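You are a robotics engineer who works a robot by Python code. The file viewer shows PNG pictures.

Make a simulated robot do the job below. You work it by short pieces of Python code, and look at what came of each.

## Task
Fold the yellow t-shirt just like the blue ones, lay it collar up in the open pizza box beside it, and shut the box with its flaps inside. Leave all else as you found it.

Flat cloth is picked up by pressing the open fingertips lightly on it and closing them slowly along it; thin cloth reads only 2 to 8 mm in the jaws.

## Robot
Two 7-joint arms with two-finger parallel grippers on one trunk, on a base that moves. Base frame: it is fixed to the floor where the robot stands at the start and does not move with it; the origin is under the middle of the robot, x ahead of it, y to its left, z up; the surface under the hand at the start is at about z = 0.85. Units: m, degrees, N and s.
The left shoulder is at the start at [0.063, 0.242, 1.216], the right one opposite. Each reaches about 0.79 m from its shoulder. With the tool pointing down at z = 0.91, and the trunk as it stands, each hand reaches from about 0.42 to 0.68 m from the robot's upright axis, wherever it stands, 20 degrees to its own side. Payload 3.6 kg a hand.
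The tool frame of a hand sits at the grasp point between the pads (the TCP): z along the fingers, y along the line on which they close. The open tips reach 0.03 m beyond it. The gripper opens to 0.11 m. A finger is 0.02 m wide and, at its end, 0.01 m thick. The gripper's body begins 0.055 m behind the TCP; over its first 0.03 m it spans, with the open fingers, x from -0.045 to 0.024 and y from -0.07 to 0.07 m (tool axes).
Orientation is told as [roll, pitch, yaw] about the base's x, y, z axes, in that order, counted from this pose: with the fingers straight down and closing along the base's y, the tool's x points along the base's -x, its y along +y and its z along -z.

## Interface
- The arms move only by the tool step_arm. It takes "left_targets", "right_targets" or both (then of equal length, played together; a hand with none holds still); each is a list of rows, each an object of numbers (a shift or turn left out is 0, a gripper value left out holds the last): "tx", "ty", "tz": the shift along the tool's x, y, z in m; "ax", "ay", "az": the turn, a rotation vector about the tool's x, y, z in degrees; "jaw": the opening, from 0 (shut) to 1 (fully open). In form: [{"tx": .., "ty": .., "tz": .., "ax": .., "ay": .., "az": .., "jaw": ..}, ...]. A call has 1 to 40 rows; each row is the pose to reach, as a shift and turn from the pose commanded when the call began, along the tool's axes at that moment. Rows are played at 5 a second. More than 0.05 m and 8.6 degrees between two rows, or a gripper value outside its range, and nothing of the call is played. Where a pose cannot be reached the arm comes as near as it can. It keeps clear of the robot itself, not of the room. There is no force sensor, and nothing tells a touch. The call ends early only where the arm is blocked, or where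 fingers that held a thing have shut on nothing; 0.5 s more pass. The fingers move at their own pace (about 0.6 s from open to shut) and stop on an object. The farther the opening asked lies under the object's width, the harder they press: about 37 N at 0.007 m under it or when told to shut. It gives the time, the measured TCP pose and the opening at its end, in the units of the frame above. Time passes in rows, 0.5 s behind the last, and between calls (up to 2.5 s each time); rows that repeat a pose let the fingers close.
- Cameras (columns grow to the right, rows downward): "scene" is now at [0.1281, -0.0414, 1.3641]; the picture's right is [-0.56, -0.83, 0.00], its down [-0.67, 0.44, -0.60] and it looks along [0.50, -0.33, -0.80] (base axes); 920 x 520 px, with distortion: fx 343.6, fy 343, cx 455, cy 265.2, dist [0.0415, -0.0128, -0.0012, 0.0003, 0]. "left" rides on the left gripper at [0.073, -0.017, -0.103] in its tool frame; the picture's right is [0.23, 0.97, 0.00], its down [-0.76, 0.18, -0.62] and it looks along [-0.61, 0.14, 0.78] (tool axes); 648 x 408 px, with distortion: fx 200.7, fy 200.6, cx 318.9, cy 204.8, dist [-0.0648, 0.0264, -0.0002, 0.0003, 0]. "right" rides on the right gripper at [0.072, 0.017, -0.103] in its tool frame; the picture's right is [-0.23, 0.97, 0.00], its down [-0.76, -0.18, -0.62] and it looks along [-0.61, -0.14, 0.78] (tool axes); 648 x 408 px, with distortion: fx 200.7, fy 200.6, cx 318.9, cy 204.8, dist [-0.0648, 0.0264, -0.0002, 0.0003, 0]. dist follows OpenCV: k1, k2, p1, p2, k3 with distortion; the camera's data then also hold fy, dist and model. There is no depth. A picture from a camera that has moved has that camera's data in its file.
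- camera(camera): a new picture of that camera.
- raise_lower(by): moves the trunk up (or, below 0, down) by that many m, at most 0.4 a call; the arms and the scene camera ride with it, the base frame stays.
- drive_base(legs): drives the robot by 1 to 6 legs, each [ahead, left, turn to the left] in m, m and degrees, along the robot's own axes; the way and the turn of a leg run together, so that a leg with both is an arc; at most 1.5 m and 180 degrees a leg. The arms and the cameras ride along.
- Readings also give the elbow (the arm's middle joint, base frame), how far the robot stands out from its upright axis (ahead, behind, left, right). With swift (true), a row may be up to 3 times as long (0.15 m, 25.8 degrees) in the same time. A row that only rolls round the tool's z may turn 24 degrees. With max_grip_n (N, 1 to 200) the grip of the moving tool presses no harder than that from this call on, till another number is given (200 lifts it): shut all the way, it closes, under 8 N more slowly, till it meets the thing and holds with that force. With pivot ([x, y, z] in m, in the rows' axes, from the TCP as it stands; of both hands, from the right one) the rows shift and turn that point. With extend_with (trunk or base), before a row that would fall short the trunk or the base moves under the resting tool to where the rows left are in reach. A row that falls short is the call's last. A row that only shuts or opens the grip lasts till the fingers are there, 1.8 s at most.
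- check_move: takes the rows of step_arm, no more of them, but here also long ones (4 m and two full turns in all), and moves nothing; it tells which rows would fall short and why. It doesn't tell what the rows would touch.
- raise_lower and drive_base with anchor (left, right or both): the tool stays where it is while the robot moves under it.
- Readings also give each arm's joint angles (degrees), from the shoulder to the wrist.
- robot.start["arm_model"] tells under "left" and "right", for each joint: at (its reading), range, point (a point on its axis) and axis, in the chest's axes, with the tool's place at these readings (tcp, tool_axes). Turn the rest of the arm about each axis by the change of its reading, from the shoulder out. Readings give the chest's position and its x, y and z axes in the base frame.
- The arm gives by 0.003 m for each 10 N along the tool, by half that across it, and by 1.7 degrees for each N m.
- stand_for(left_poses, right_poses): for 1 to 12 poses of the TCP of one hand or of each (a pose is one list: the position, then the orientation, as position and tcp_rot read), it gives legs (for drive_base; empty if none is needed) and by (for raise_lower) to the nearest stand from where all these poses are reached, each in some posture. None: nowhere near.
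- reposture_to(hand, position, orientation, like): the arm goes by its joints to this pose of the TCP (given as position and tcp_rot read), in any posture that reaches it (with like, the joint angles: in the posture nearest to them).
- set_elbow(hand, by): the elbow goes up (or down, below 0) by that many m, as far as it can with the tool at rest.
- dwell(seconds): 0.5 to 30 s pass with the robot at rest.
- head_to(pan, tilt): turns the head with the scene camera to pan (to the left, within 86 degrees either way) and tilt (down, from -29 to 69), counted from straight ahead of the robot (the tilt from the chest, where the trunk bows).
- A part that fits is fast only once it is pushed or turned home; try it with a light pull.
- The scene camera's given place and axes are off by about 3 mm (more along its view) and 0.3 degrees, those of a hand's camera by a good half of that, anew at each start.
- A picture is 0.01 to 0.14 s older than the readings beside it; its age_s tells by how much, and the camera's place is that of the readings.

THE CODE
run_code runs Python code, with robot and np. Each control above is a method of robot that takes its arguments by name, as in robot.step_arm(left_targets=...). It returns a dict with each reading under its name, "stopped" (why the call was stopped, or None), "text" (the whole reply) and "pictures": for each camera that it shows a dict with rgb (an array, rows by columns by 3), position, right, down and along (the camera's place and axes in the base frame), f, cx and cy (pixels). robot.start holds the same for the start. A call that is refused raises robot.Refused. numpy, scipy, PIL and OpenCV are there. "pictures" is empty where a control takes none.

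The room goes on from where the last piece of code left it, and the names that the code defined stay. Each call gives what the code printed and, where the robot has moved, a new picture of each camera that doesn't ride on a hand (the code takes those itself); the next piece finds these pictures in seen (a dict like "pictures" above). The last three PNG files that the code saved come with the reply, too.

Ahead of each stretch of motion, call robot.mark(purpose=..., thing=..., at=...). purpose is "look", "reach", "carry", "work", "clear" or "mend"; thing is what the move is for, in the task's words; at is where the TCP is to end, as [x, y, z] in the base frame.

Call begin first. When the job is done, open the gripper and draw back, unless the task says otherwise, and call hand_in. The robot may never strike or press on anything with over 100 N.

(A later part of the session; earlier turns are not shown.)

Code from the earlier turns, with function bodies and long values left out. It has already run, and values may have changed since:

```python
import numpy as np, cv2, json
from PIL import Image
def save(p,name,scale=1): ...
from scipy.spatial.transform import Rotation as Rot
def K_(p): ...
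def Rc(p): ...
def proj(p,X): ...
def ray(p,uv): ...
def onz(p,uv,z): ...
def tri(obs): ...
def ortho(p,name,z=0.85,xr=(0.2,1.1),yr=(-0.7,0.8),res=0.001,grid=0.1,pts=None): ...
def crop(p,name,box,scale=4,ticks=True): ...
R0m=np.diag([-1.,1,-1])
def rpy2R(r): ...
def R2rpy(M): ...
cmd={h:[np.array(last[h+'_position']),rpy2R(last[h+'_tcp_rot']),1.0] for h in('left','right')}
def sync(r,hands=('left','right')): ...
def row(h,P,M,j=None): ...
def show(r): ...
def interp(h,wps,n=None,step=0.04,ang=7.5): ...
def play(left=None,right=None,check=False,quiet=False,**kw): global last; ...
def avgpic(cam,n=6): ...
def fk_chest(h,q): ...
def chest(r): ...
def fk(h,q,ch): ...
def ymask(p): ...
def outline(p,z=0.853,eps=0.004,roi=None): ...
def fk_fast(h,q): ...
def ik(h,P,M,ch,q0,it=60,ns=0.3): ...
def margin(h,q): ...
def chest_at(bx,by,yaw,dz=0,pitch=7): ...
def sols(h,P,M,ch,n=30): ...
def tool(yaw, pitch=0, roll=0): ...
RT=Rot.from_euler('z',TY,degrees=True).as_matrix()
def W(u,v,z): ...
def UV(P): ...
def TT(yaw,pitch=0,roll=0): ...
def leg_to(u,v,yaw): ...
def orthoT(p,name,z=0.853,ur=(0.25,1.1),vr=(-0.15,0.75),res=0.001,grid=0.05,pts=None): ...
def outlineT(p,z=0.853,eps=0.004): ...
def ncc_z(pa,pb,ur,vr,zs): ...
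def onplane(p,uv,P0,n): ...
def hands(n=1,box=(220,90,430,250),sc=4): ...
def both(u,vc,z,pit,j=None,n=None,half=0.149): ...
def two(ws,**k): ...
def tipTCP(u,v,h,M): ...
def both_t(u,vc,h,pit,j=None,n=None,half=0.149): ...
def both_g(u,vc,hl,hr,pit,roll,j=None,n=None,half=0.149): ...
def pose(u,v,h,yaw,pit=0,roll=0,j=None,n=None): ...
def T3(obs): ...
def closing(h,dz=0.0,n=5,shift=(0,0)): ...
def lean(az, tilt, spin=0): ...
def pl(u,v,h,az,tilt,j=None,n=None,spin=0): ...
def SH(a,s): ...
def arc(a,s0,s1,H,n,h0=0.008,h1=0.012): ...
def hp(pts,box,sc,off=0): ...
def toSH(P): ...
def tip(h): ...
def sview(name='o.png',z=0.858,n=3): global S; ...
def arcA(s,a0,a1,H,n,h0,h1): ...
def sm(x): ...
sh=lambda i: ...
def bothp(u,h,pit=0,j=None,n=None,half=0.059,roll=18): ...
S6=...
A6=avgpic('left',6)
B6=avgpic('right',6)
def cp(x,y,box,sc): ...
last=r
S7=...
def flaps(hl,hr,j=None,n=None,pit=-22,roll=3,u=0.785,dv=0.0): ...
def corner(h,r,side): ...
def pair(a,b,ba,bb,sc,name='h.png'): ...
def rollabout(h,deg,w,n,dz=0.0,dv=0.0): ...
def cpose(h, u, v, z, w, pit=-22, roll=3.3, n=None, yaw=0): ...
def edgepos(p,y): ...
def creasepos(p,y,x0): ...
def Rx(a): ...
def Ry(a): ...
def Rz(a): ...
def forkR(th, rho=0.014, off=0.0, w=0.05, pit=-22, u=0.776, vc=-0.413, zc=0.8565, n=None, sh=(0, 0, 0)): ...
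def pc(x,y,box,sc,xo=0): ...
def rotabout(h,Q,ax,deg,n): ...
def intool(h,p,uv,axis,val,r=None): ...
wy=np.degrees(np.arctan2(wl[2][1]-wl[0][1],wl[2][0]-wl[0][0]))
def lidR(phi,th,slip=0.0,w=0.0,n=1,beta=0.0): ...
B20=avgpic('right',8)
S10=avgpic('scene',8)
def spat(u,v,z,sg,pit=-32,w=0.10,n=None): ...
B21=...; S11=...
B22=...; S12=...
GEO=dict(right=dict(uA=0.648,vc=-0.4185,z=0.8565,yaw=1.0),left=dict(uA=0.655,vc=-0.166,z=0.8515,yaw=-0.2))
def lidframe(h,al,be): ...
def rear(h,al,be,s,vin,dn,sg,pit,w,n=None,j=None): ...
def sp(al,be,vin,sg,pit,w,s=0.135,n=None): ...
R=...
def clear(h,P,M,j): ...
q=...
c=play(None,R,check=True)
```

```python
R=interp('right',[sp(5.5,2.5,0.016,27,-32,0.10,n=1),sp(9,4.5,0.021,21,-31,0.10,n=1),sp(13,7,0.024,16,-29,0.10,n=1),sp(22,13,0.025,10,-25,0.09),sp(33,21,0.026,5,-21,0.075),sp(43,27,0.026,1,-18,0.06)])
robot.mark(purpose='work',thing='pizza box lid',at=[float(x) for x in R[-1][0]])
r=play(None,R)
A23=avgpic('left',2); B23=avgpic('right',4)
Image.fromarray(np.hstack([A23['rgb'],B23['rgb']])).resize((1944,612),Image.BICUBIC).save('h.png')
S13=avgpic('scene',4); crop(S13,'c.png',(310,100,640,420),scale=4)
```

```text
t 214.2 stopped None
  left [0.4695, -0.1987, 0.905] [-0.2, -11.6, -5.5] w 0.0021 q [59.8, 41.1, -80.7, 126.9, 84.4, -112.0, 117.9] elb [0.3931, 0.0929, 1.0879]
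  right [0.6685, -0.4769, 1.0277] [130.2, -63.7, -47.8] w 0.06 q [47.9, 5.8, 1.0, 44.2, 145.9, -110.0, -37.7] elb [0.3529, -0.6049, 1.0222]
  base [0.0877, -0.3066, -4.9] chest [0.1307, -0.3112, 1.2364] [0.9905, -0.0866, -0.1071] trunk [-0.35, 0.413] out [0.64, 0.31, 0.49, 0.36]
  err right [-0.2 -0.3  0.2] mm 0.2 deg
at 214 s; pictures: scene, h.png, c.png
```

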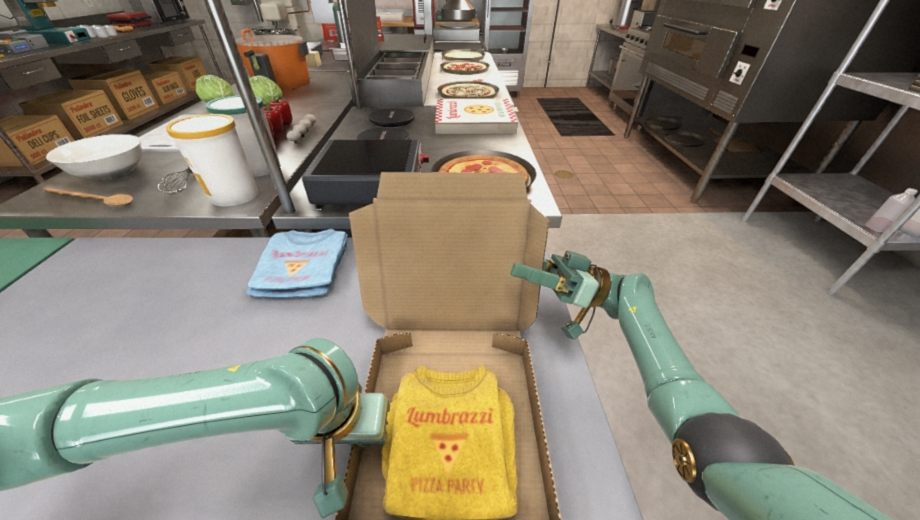

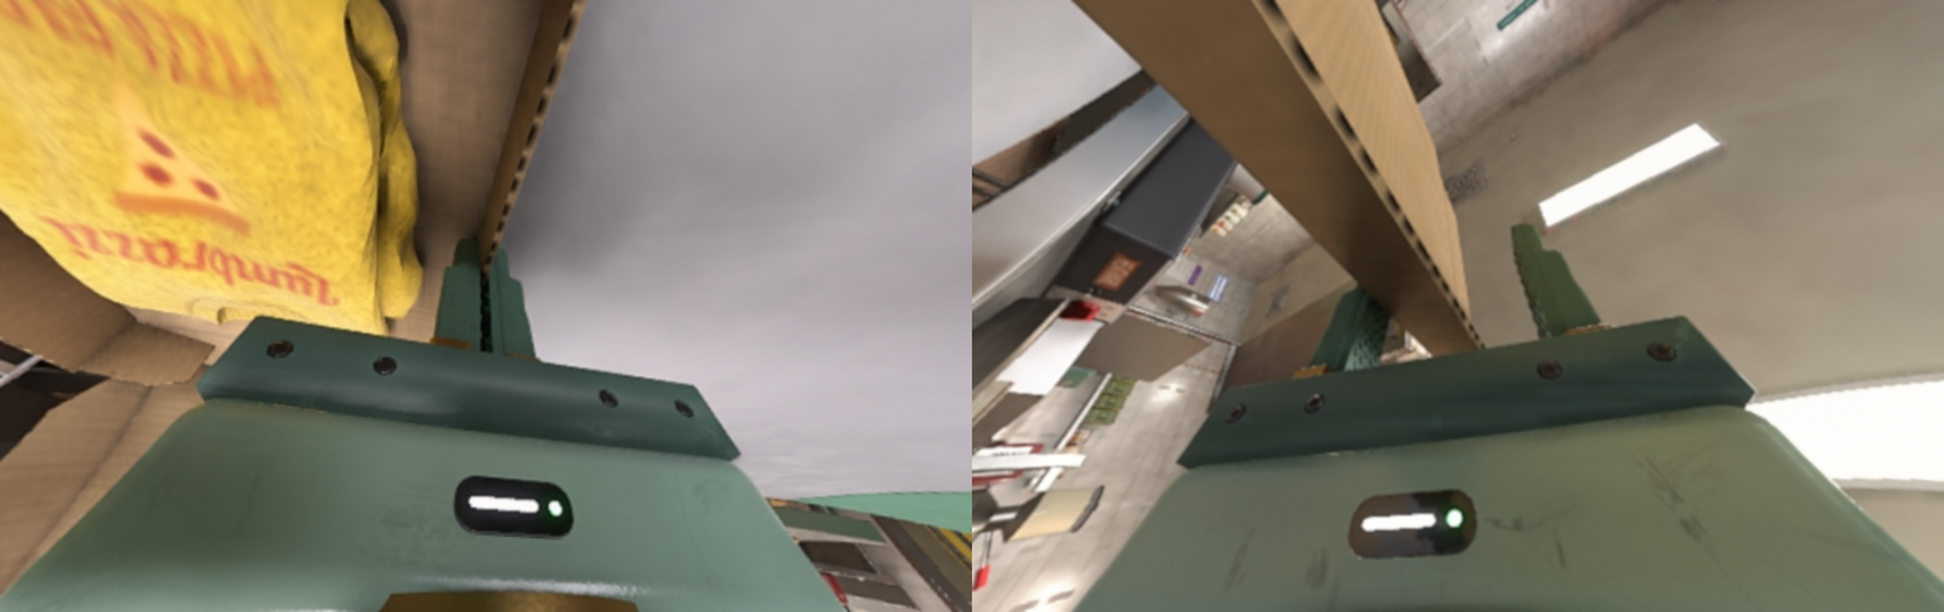

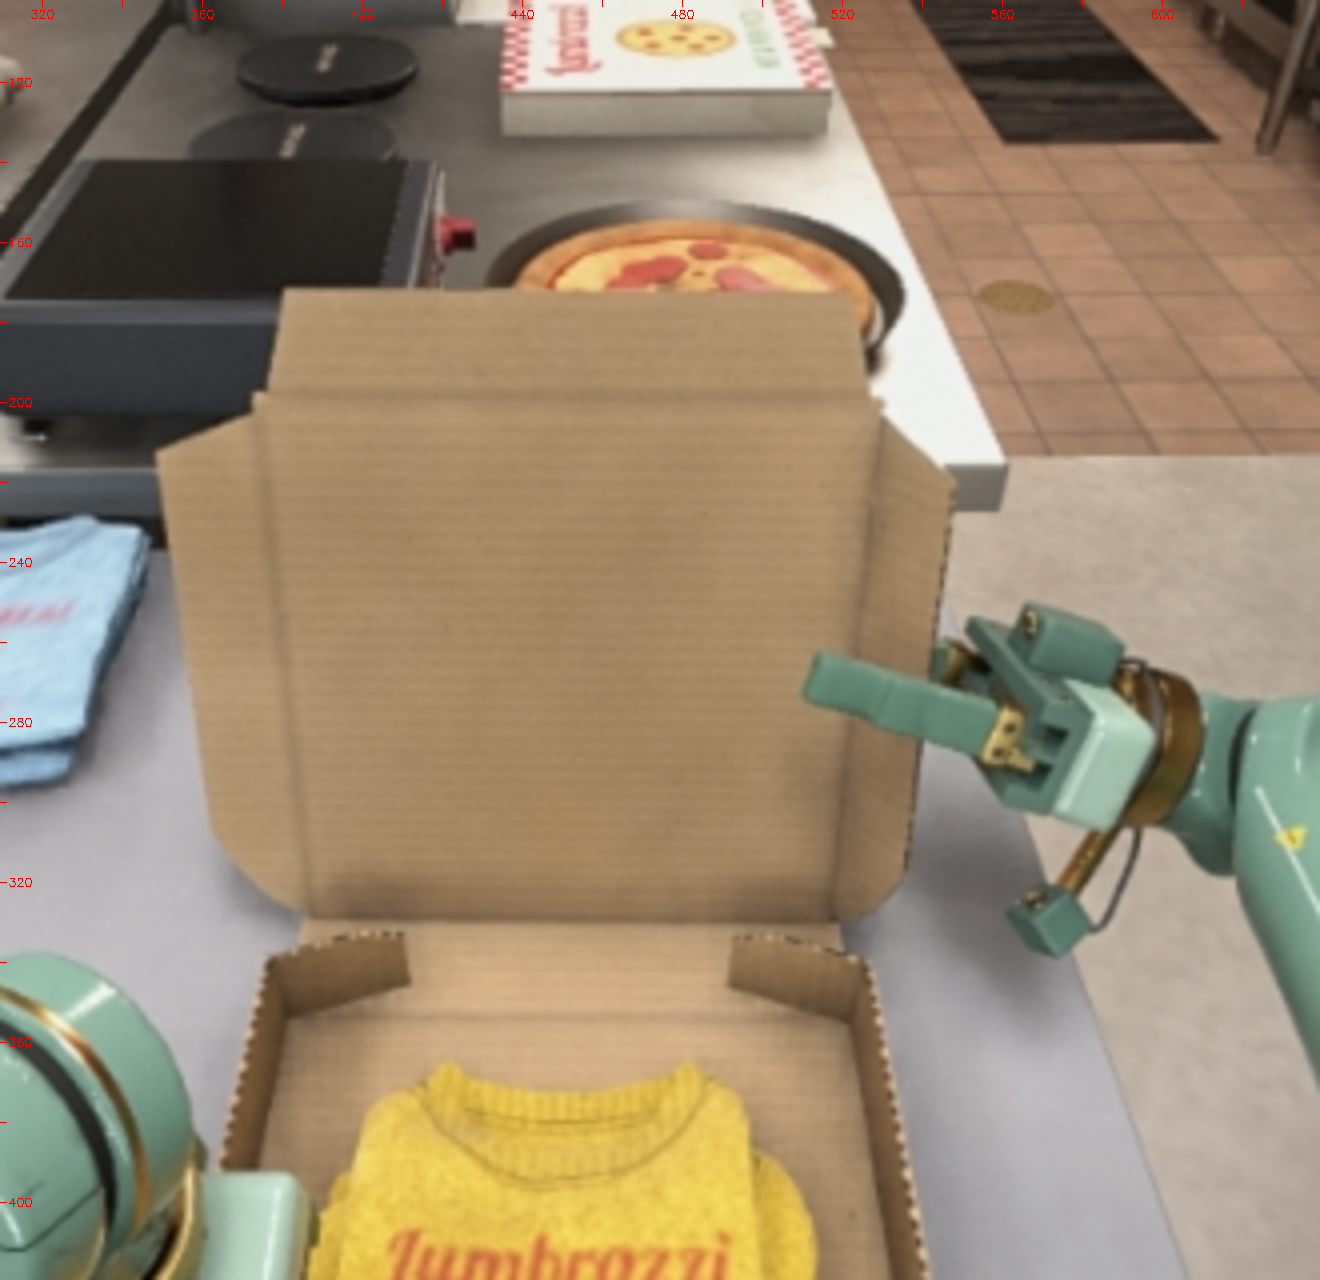

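```python
from scipy.optimize import least_squares
fl={'LF':(175,268),'LCc':(295,240),'FbL':(315,228),'FtL':(352,147),'FtR':(930,147),'FbR':(968,228),'RCc':(988,240),'RF':(1108,268),'LN':(240,775),'RN':(1043,767),'LK':(122,660),'RK':(1163,648),'Bm':(640,790),'Am':(640,917),'Cm':(640,226)}
for k,xy in fl.items(): print(k,UV(onz(S6,[pc(*xy,(360,115),7)],0.853)[0]).round(4)[:2],end='; ')
S13=avgpic('scene',8)
crop(S13,'c.png',(340,160,570,370),scale=6)
```

```text
LF [ 0.9432 -0.1255]; LCc [ 0.9584 -0.1687]; FbL [ 0.965  -0.1758]; FtL [ 1.0112 -0.187 ]; FtR [ 1.0089 -0.4094]; FbR [ 0.9625 -0.4206]; RCc [ 0.9557 -0.4276]; RF [ 0.9397 -0.4707]; LN [ 0.7048 -0.1688]; RN [ 0.7055 -0.4256]; LK [ 0.7533 -0.1261]; RK [ 0.755  -0.4698]; Bm [ 0.6976 -0.2966]; Am [ 0.6482 -0.2964]; Cm [ 0.9652 -0.2976];
at 214 s; pictures: c.png
```

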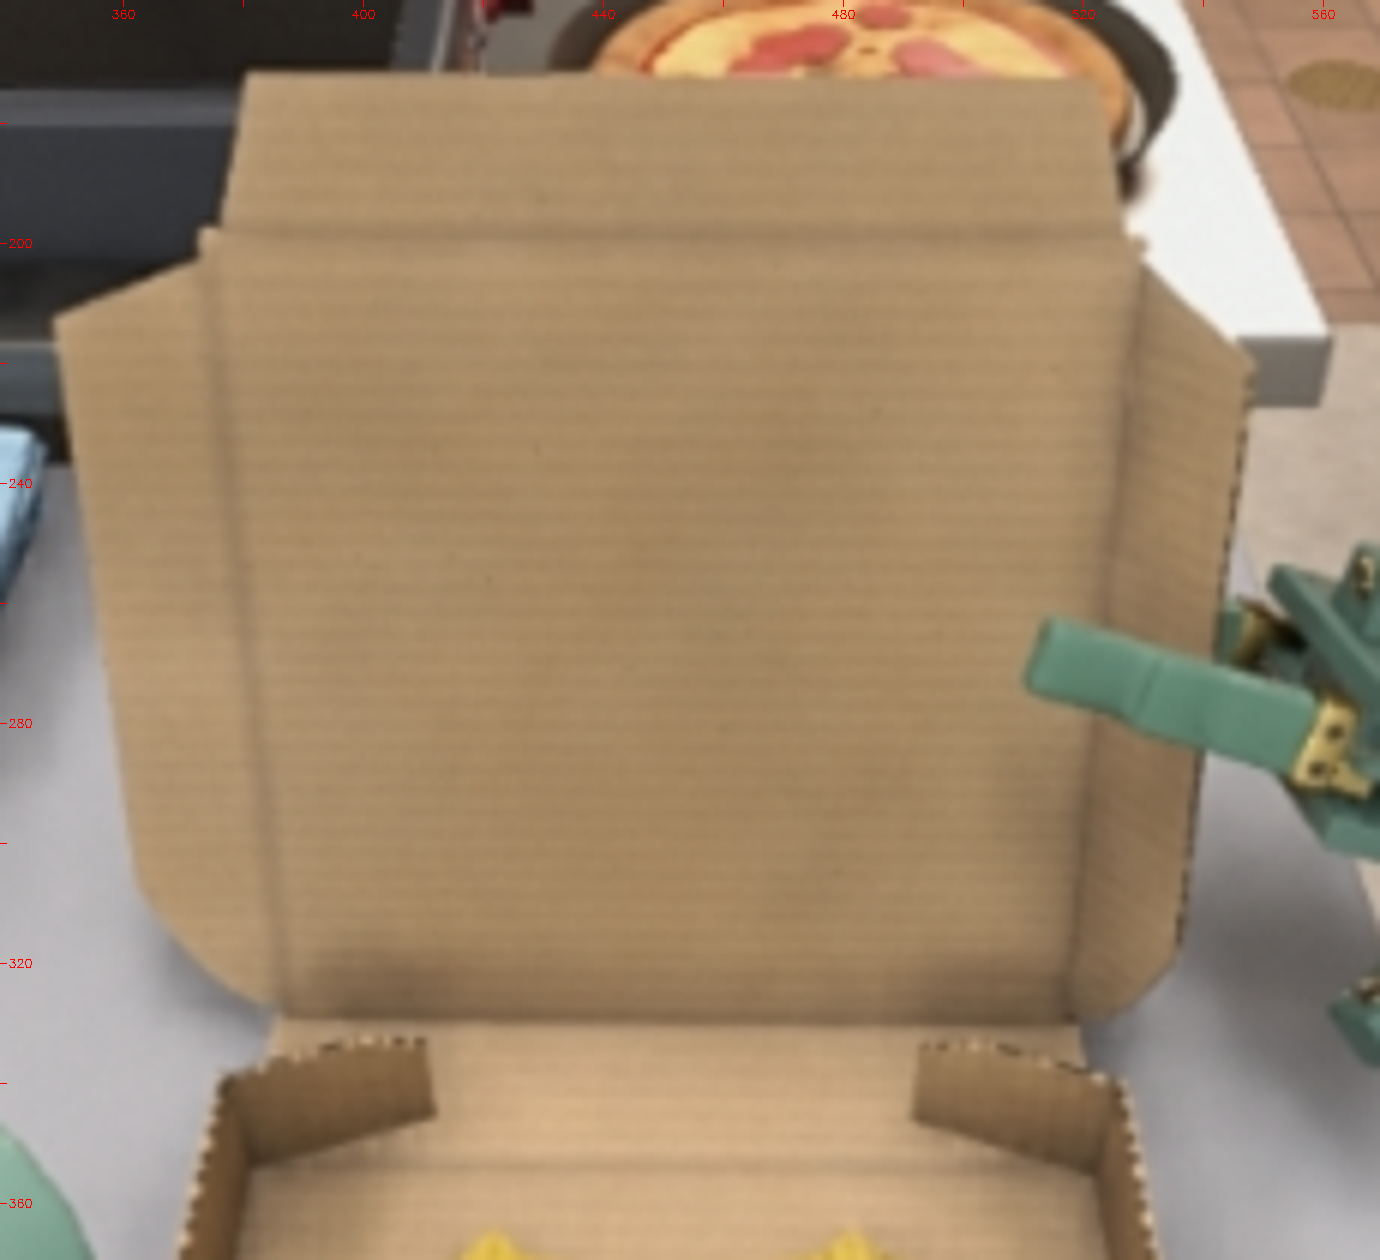

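```python
LB,LL,HW,FW,FF=0.0495,0.267,0.1283,0.0435,0.046
def boxpts(x):
    uA,v0,yaw,al,be,tl,tr,tf,tilt=x
    Bx=Rz(yaw); Fr=np.array([uA,v0,0.853])+Bx@np.array([-0.276,0,0]); Bx=Bx@Ry(-tilt); A=Fr+Bx@np.array([0.276,0,0])
    Wm=Bx@Ry(-al); Bp=A+Wm@[LB,0,0]; F=Bx@Ry(-al-be); o={}
    for k,s,t in (('L',1,tl),('R',-1,tr)):
        t=np.radians(t); fp=lambda ss,d: Bp+F@np.array([ss,s*(HW+d*np.cos(t)),d*np.sin(t)])
        o['A'+k]=A+Bx@[0,s*0.1315,0]; o['B'+k]=Bp+F@[0,s*0.132,0]; o['C'+k]=Bp+F@[LL,s*(HW+0.001),0]
        o['F'+k]=fp(0.244,FW); o['K'+k]=fp(0.056,FW); o['N'+k]=fp(0.007,0); o['c'+k]=fp(0.26,0)
        f=np.radians(tf); o['E'+k]=Bp+F@np.array([LL+FF*np.cos(f),s*0.1112,FF*np.sin(f)]); o['e'+k]=Bp+F@np.array([LL,s*0.1225,0])
        o['W'+k]=A+Bx@[-0.006,s*0.1325,0.048]; o['T'+k]=A+Bx@[-0.276,s*0.1335,0.048]; o['t'+k]=A+Bx@[-0.276,s*0.1335,-0.002]
    return {k:W(*p) for k,p in o.items()}
def fitbox(obs,x0,free=range(8)):
    x0=np.array(x0,float); free=list(free)
    def f(y):
        x=x0.copy(); x[free]=y; P=boxpts(x)
        return np.concatenate([proj(p,P[k])[0]-uv for p,k,uv in obs]+[(y-x0[free])*1e-3])
    s=least_squares(f,x0[free],x_scale=[[.001,.001,1,1,1,1,1,1,1][i] for i in free]); x=x0.copy(); x[free]=s.x
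    print('uA %.4f v0 %.4f yaw %.1f alpha %.1f beta %.1f (phi %.1f) L %.1f R %.1f front %.1f tilt %.1f'%(*x[:5],x[3]+x[4],*x[5:]),'rms',round(np.sqrt(np.mean(s.fun[:2*len(obs)]**2)),2))
    return x
def drawbox(p,x,name,box,sc):
    crop(p,name,box,sc); im=np.array(Image.open(name)); P=boxpts(x)
    for ch in ('AL AR BR BL AL','BL CL CR BR','NL KL FL cL','NR KR FR cR','eL EL ER eR','WL TL TR WR','TL tL tR TR'):
        q=proj(p,[P[k] for k in ch.split()]); q=((q-box[:2]+0.5)*sc).round().astype(np.int32); cv2.polylines(im,[q],False,(255,0,0),1)
    Image.fromarray(im).save(name)
o={'AL':(250,1166),'AR':(1095,1171),'BL':(277,1017),'BR':(1081,1026),'CL':(201,231),'CR':(1146,239),'FL':(54,320),'FR':(1254,365),'KL':(135,878),'KR':(1183,945),'EL':(246,72),'ER':(1098,79),'WL':(222,1082),'WR':(1127,1085),'eL':(220,233),'eR':(1125,237)}
obs=[(S13,k,pc(*xy,(340,160),6)) for k,xy in o.items()]
X13=fitbox(obs,[0.652,-0.296,0,30,40,0,55,0,0]); X13b=fitbox(obs,X13,range(9))
drawbox(S13,X13,'c.png',(340,160,570,370),6)
```

```text
uA 0.6522 v0 -0.2989 yaw -1.0 alpha 9.7 beta 66.9 (phi 76.6) L 0.6 R 54.4 front 11.2 tilt 0.0 rms 0.68
uA 0.6514 v0 -0.2989 yaw -1.0 alpha 7.6 beta 68.6 (phi 76.2) L 0.2 R 54.5 front 11.4 tilt 0.4 rms 0.67
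at 214 s; pictures: c.png
```

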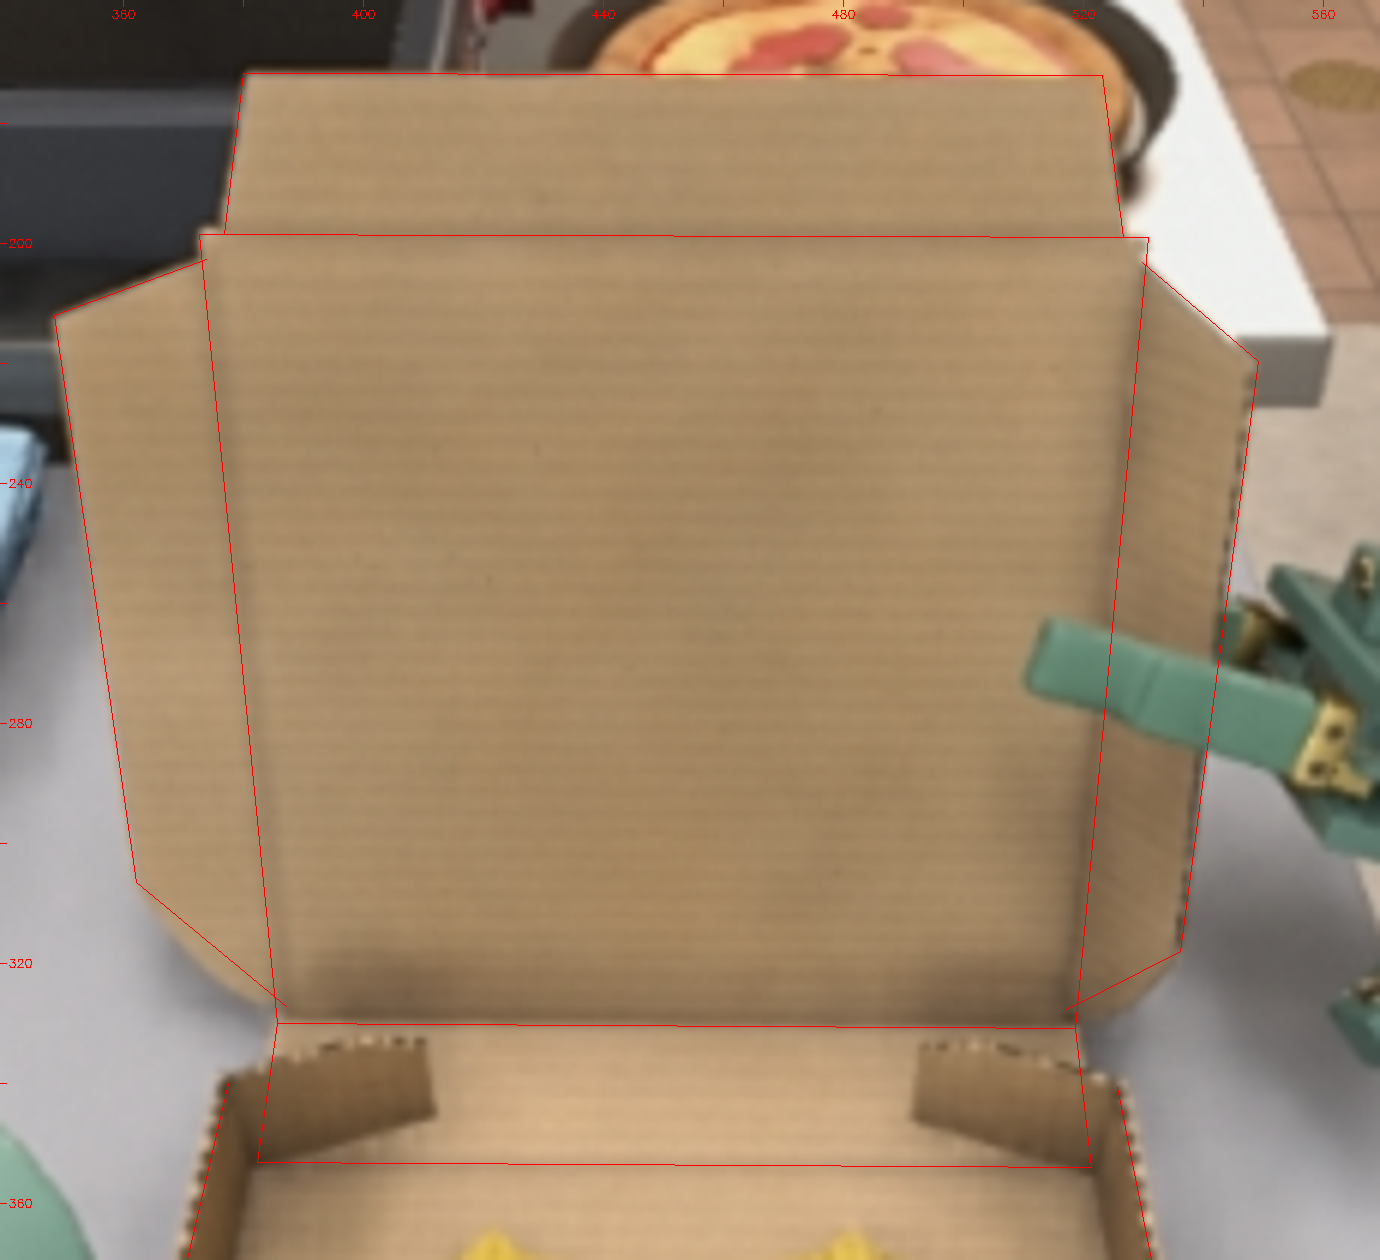

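```python
A23=avgpic('left',10)
im=A23['rgb'].astype(float); q=dict(A23); q['rgb']=np.clip((im/255)**0.7*255*1.1,0,255).astype(np.uint8)
crop(q,'a.png',(0,170,180,330),scale=7)
crop(S13,'c.png',(365,320,535,370),scale=10)
bs=(350,215); 
print('left ear tip bottom',T3([(S6,pc(400,147,bs,6)),(A6,pc(1174,345,(195,120),6))]))
print('right ear tip bottom',T3([(S6,pc(822,143,bs,6)),(B6,pc(216,355,(215,120),6))]))
print('left ear tip bottom S6+S9',T3([(S6,pc(400,147,bs,6)),(A6,pc(1174,345,(195,120),6)),(S7,pc(510,843,(310,180),5))]))
```

```text
left ear tip bottom (array([ 0.6631, -0.2213,  0.8552]), [array([0.1, 0.6]), array([0.7, 0.2])])
right ear tip bottom (array([ 0.655 , -0.3721,  0.8648]), [array([-0.2,  1. ]), array([-1.2,  0.4])])
left ear tip bottom S6+S9 (array([ 0.6637, -0.2215,  0.855 ]), [array([0.3, 0.4]), array([0.8, 0.2]), array([-0.1,  0.4])])
at 214 s; pictures: a.png, c.png
```

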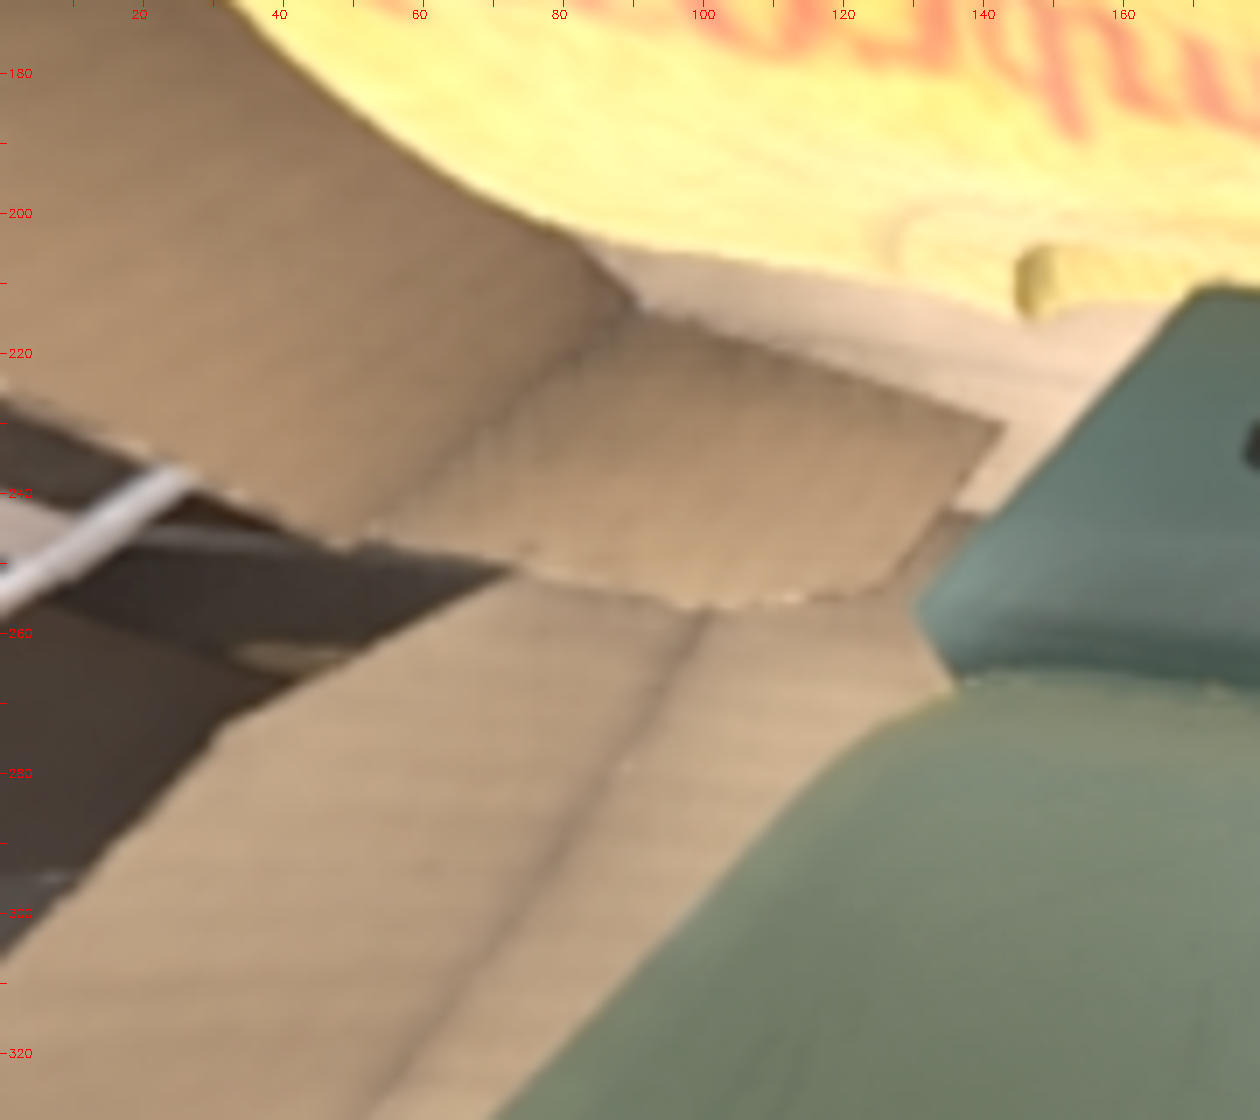

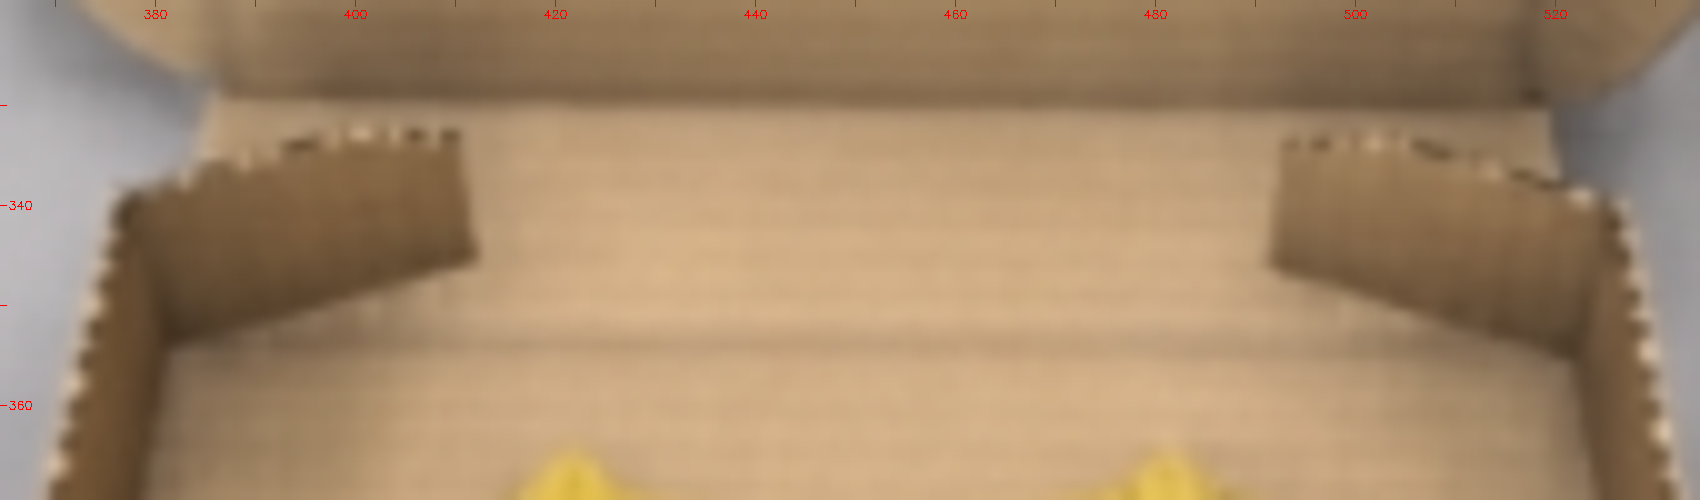

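```python
def setgeo(x):
    uA,v0,yaw=x[:3]; Bx=Rz(yaw)
    for h,s,o in (('right',-1,(-0.004,0.004,0.004)),('left',1,(0.0005,0.0,-0.001))):
        a=np.array([uA,v0,0.8525])+Bx@[0,s*HW,0]+o
        GEO[h]=dict(uA=a[0],vc=a[1],z=a[2],yaw=yaw+(0.7 if h=='right' else 0))
setgeo(X13); print(GEO)
Bp,F=lidframe('right',9.7,66.9)
P=np.array(last['right_position']); M=rpy2R(last['right_tcp_rot'])
for pt in ([0.01,-0.03,0.03],[0.01,-0.03,-0.005],[-0.01,-0.03,0.03],[-0.01,-0.03,-0.005],[0.024,0,-0.055]):
    print(pt,(F.T@(P+M@pt-Bp)).round(4))
B23=avgpic('right',6); crop(B23,'b.png',(60,0,400,260),4)
im=np.array(Image.open('b.png'))
for pts,col in (([[s,0,-0.003] for s in np.arange(0.02,0.26,0.01)],(255,0,0)),([[s,-FW*np.cos(0.95),FW*np.sin(0.95)] for s in np.arange(0.056,0.245,0.01)],(0,0,255))):
    for x,y in proj(B23,[Bp+F@np.array(p) for p in pts]):
        if abs(x)<2000: cv2.circle(im,(int((x-60+.5)*4),int((y+.5)*4)),3,col,-1)
Image.fromarray(im).save('b.png')
```

```text
{'right': {'uA': np.float64(0.6460348312860924), 'vc': np.float64(-0.4231437854425715), 'z': np.float64(0.8565), 'yaw': np.float64(-0.2649365138232114)}, 'left': {'uA': np.float64(0.6548561095219938), 'vc': np.float64(-0.17058017431580244), 'z': np.float64(0.8515), 'yaw': np.float64(-0.9649365138232113)}}
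[0.01, -0.03, 0.03] [ 0.1565  0.0322 -0.0002]
[0.01, -0.03, -0.005] [ 0.146  -0.0012  0.0008]
[-0.01, -0.03, 0.03] [ 0.1755  0.0261 -0.0023]
[-0.01, -0.03, -0.005] [ 0.165  -0.0072 -0.0013]
[0.024, 0, -0.055] [ 0.121  -0.0447  0.0336]
at 214 s; pictures: b.png
```

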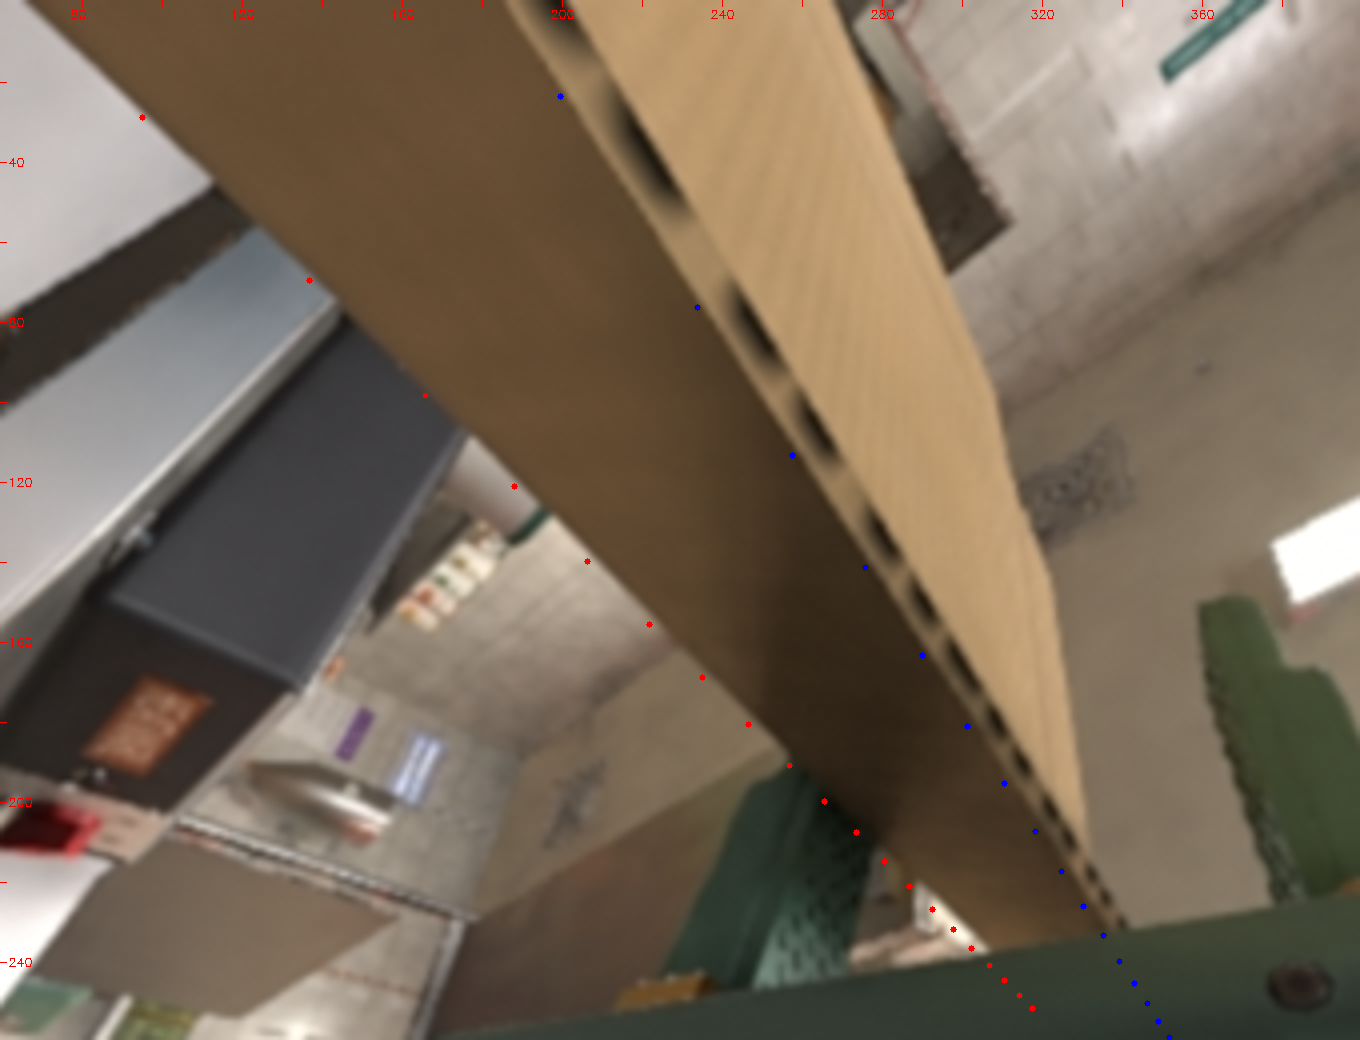

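```python
EARS={}
for k,root,tp in (('L',(250,1166),(435,1115)),('R',(1095,1171),(912,1118))):
    a=UV(onz(S13,[pc(*root,(340,160),6)],0.853)[0]); b=UV(onz(S13,[pc(*tp,(340,160),6)],0.8555)[0]); EARS[k]=a
    print(k,a.round(4),b.round(4),np.linalg.norm((b-a)[:2]).round(4),np.degrees(np.arctan2(abs(b[1]-a[1]),b[0]-a[0])).round(1))
AL_,BE_=9.7,67.8
R=interp('right',[rear('right',AL_,BE_-3,0.157,0.030,-0.001,0.5,-18,0.047,n=1) if False else rear('right',AL_,BE_,0.157,0.028,-0.0015,0,-18,0.045,n=1),rear('right',AL_,BE_,0.157,0.027,-0.0015,0,-18,0.016,n=2),rear('right',AL_,BE_,0.157,0.027,-0.0015,0,-18,0.003,n=1,j=0.0)])
R=R+[R[-1]]
print([round(np.degrees(Rot.from_matrix(a[1].T@b[1]).magnitude()),1) for a,b in zip([cmd['right']]+R,R)])
c=play(None,R,check=True)
if 'every' in c['text']:
    robot.mark(purpose='reach',thing='pizza box lid',at=[float(x) for x in R[-1][0]])
    r=play(None,R)
    B24=avgpic('right',4); crop(B24,'b.png',(60,0,460,270),3)
    S14=avgpic('scene',4); crop(S14,'c.png',(310,100,640,420),scale=4)
```

```text
L [ 0.6531 -0.1655  0.853 ] [ 0.67   -0.2224  0.8555] 0.0593 73.5
R [ 0.6485 -0.4313  0.853 ] [ 0.6673 -0.3754  0.8555] 0.059 71.5
[np.float64(7.5), np.float64(0.0), np.float64(0.0), np.float64(0.0), np.float64(0.0)]
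right hand would fall short: row 3, 4, 5 (row 3: the arm is stretched; short by 0.003 m and 0.0 degrees; the last pose is in reach with the trunk moved by -0.1 m; with extend_with the robot looks for a place from which the rows are in reach)
at 214 s; pictures: scene
```

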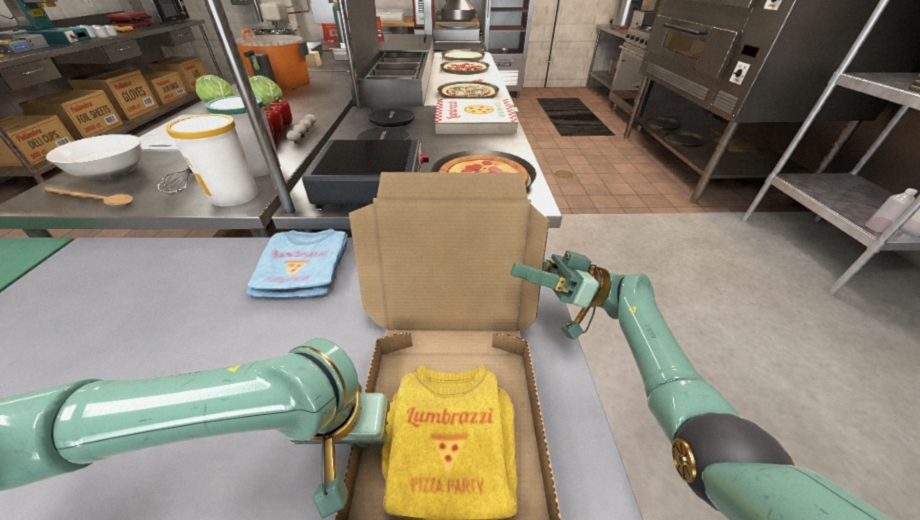

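```python
AL_,BE_=9.7,76.3
R=interp('right',[rear('right',AL_,66.5,0.157,0.030,-0.002,0.5,-16,0.05,n=1),rear('right',AL_,71,0.157,0.029,-0.0015,0,-12,0.028,n=1),rear('right',AL_,BE_,0.157,0.029,-0.0015,0,-9,0.003,n=1,j=0.0)])
R=R+[R[-1]]
print([round(np.degrees(Rot.from_matrix(a[1].T@b[1]).magnitude()),1) for a,b in zip([cmd['right']]+R,R)])
c=play(None,R,check=True)
if 'every' in c['text']:
    robot.mark(purpose='reach',thing='pizza box lid',at=[float(x) for x in R[-1][0]])
    r=play(None,R)
    B24=avgpic('right',4); crop(B24,'b.png',(60,0,460,270),3)
    S14=avgpic('scene',4); crop(S14,'c.png',(310,100,640,420),scale=4)
```

```text
[np.float64(6.4), np.float64(6.0), np.float64(6.1), np.float64(0.0)]
every row is in reach
t 215.3 stopped None
  left [0.4698, -0.1986, 0.9047] [-0.3, -11.4, -5.2] w 0.0021 q [59.8, 41.2, -80.6, 126.8, 84.5, -112.0, 118.1] elb [0.3931, 0.0929, 1.0879]
  right [0.6717, -0.4803, 1.0262] [157.6, -80.2, -72.8] w 0.0027 q [53.8, 6.9, 0.1, 37.7, 142.9, -117.7, -50.1] elb [0.373, -0.6131, 1.0481]
  base [0.0877, -0.3066, -4.9] chest [0.1309, -0.3113, 1.2364] [0.9904, -0.0866, -0.1073] trunk [-0.35, 0.413] out [0.65, 0.31, 0.49, 0.37]
  err right [ 0.6 -0.6 -0.5] mm 0.3 deg
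at 215 s; pictures: scene, b.png, c.png
```

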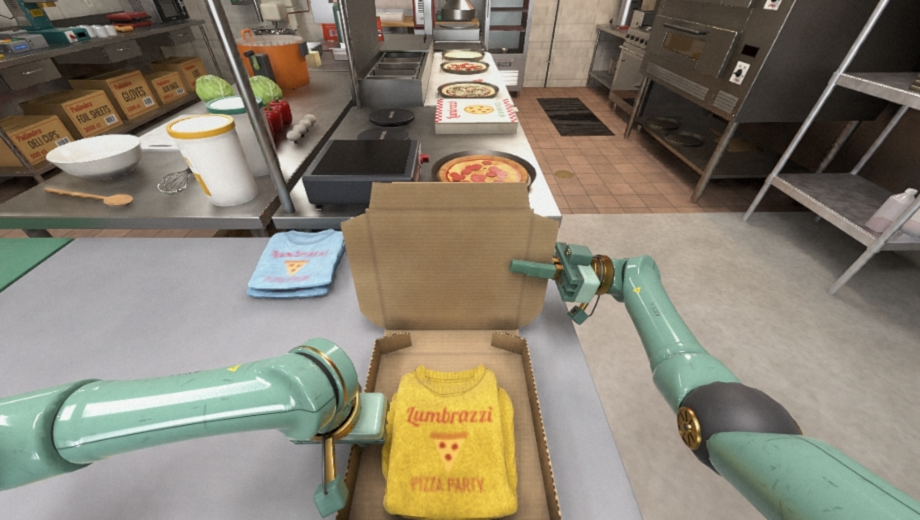

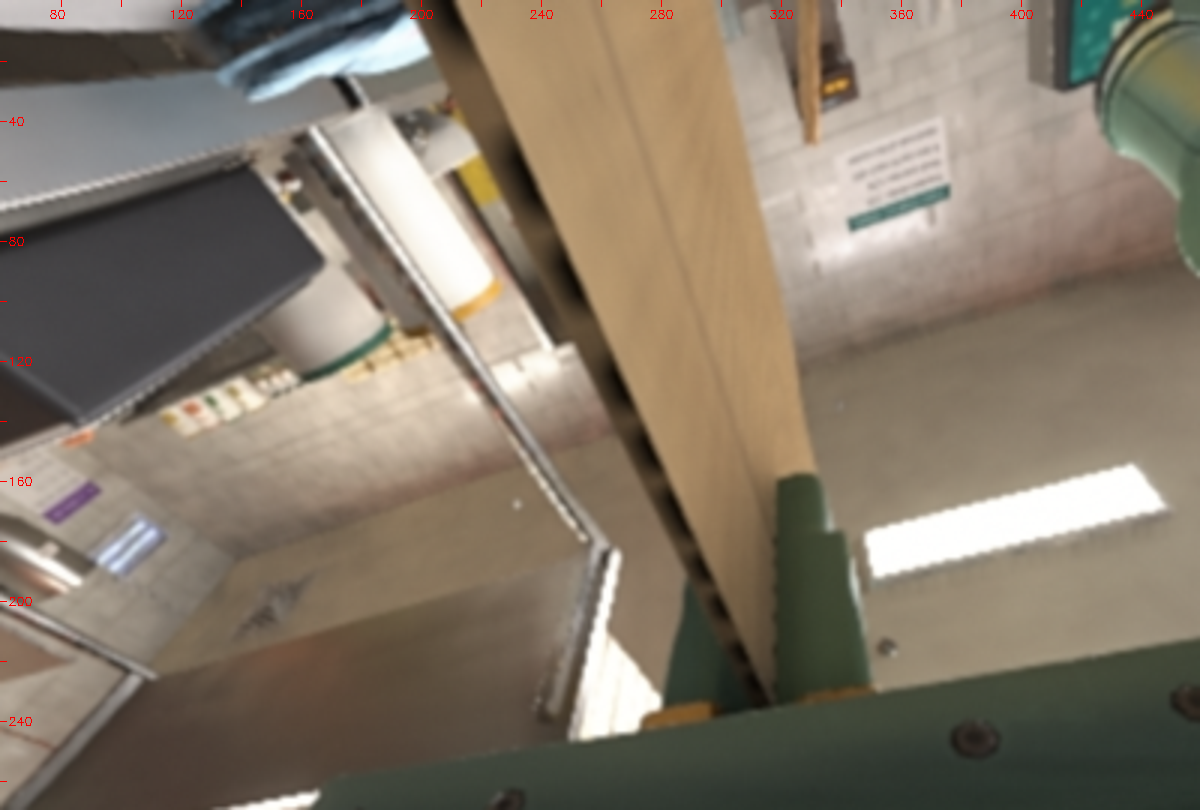

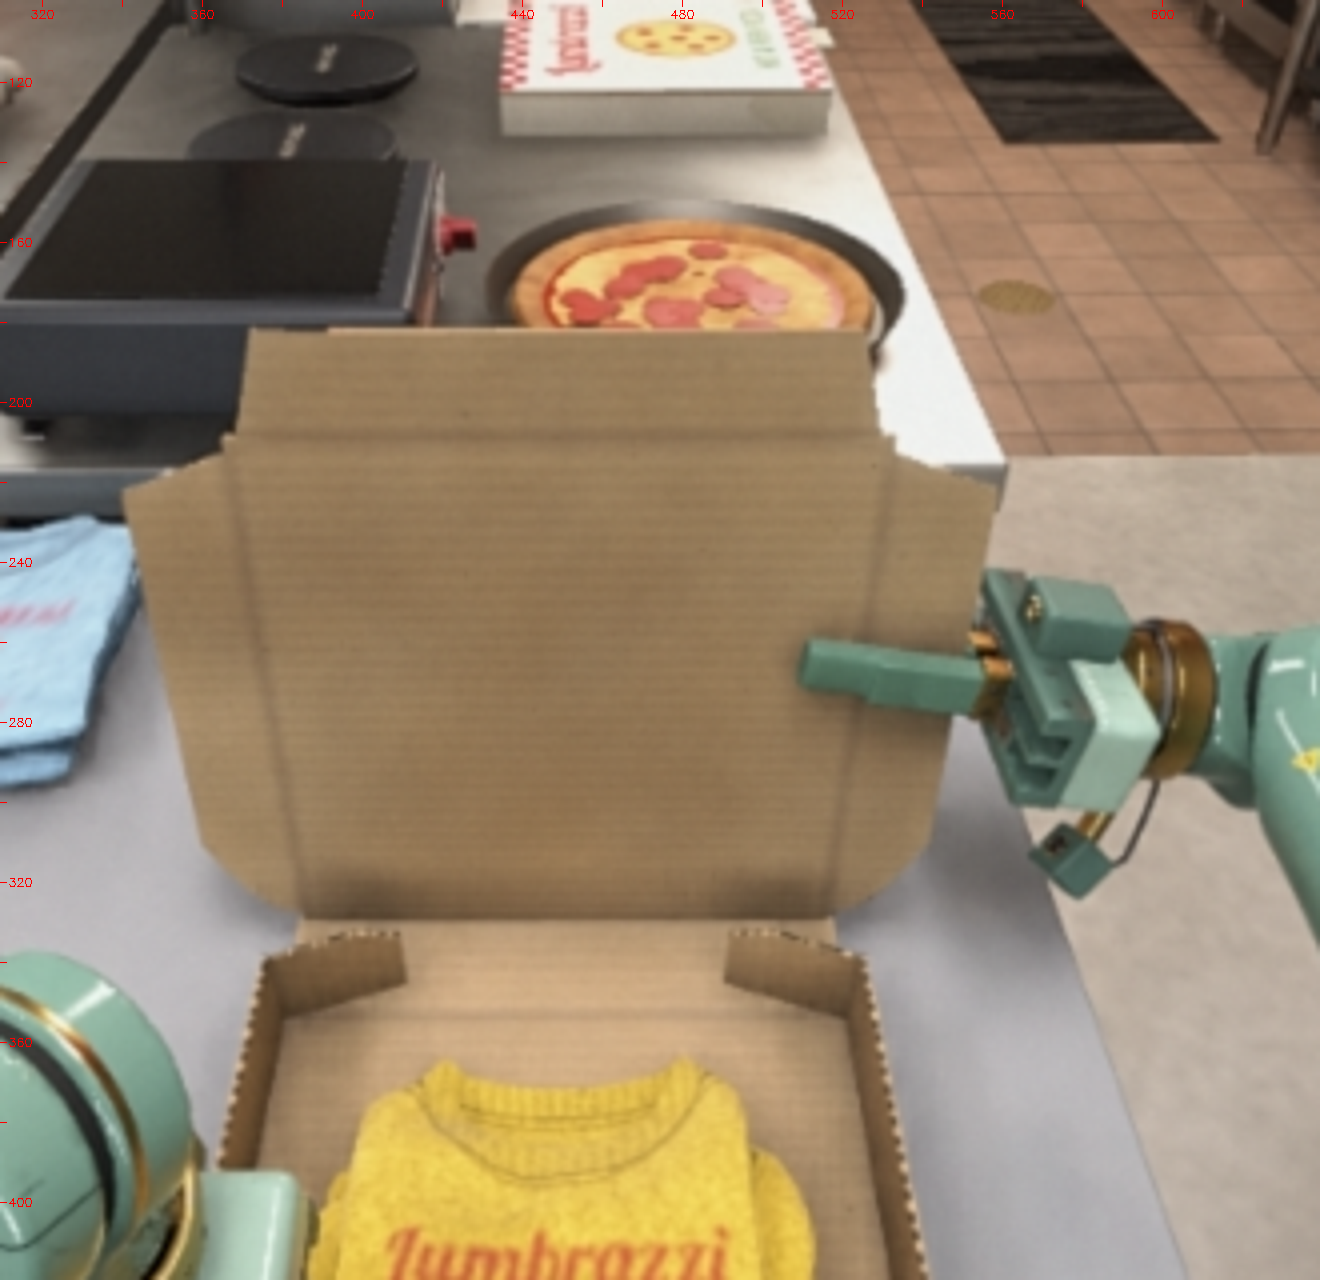

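```python
EL=np.array([0.6535,-0.1637]); ER=np.array([0.649,-0.4293])
t=UV(tip('left'))
L=interp('left',[pose(t[0],t[1],0.023,wy,-12,0,0.16,1),pose(t[0]+0.002,t[1],0.040,wy,-12,0,0.16,1),pose(0.53,-0.168,0.072,0,-14,0,0.08,2),pose(0.65,EL[1]-0.033,0.075,0,-20,0,0.0),pose(EL[0]+0.031,EL[1]-0.036,0.056,0,-20,0,0.0,2)])
c=play(L,None,check=True)
if 'every' in c['text']:
    robot.mark(purpose='reach',thing='left back ear of the pizza box',at=[float(x) for x in L[-1][0]])
    r=play(L,None,max_grip_n=200)
    A25=avgpic('left',4); crop(A25,'a.png',(160,0,480,270),3)
    S15=avgpic('scene',4); crop(S15,'c.png',(310,100,640,420),scale=4)
```

```text
every row is in reach
t 218.0 stopped None
  left [0.6572, -0.2518, 0.9353] [0.2, -19.1, -4.7] w 0.0 q [69.0, 23.2, -72.8, 87.6, 80.0, -102.1, 91.8] elb [0.4469, 0.0021, 1.106]
  right [0.6713, -0.4797, 1.0266] [156.1, -79.9, -71.1] w 0.0024 q [53.9, 6.8, 0.1, 37.5, 143.2, -117.9, -49.7] elb [0.374, -0.612, 1.0479]
  base [0.0877, -0.3066, -4.9] chest [0.1307, -0.3113, 1.2364] [0.9905, -0.0866, -0.1072] trunk [-0.35, 0.413] out [0.65, 0.31, 0.41, 0.37]
  err left [ 0.7  0.2 -1.9] mm 0.9 deg
at 218 s; pictures: scene, a.png, c.png
```

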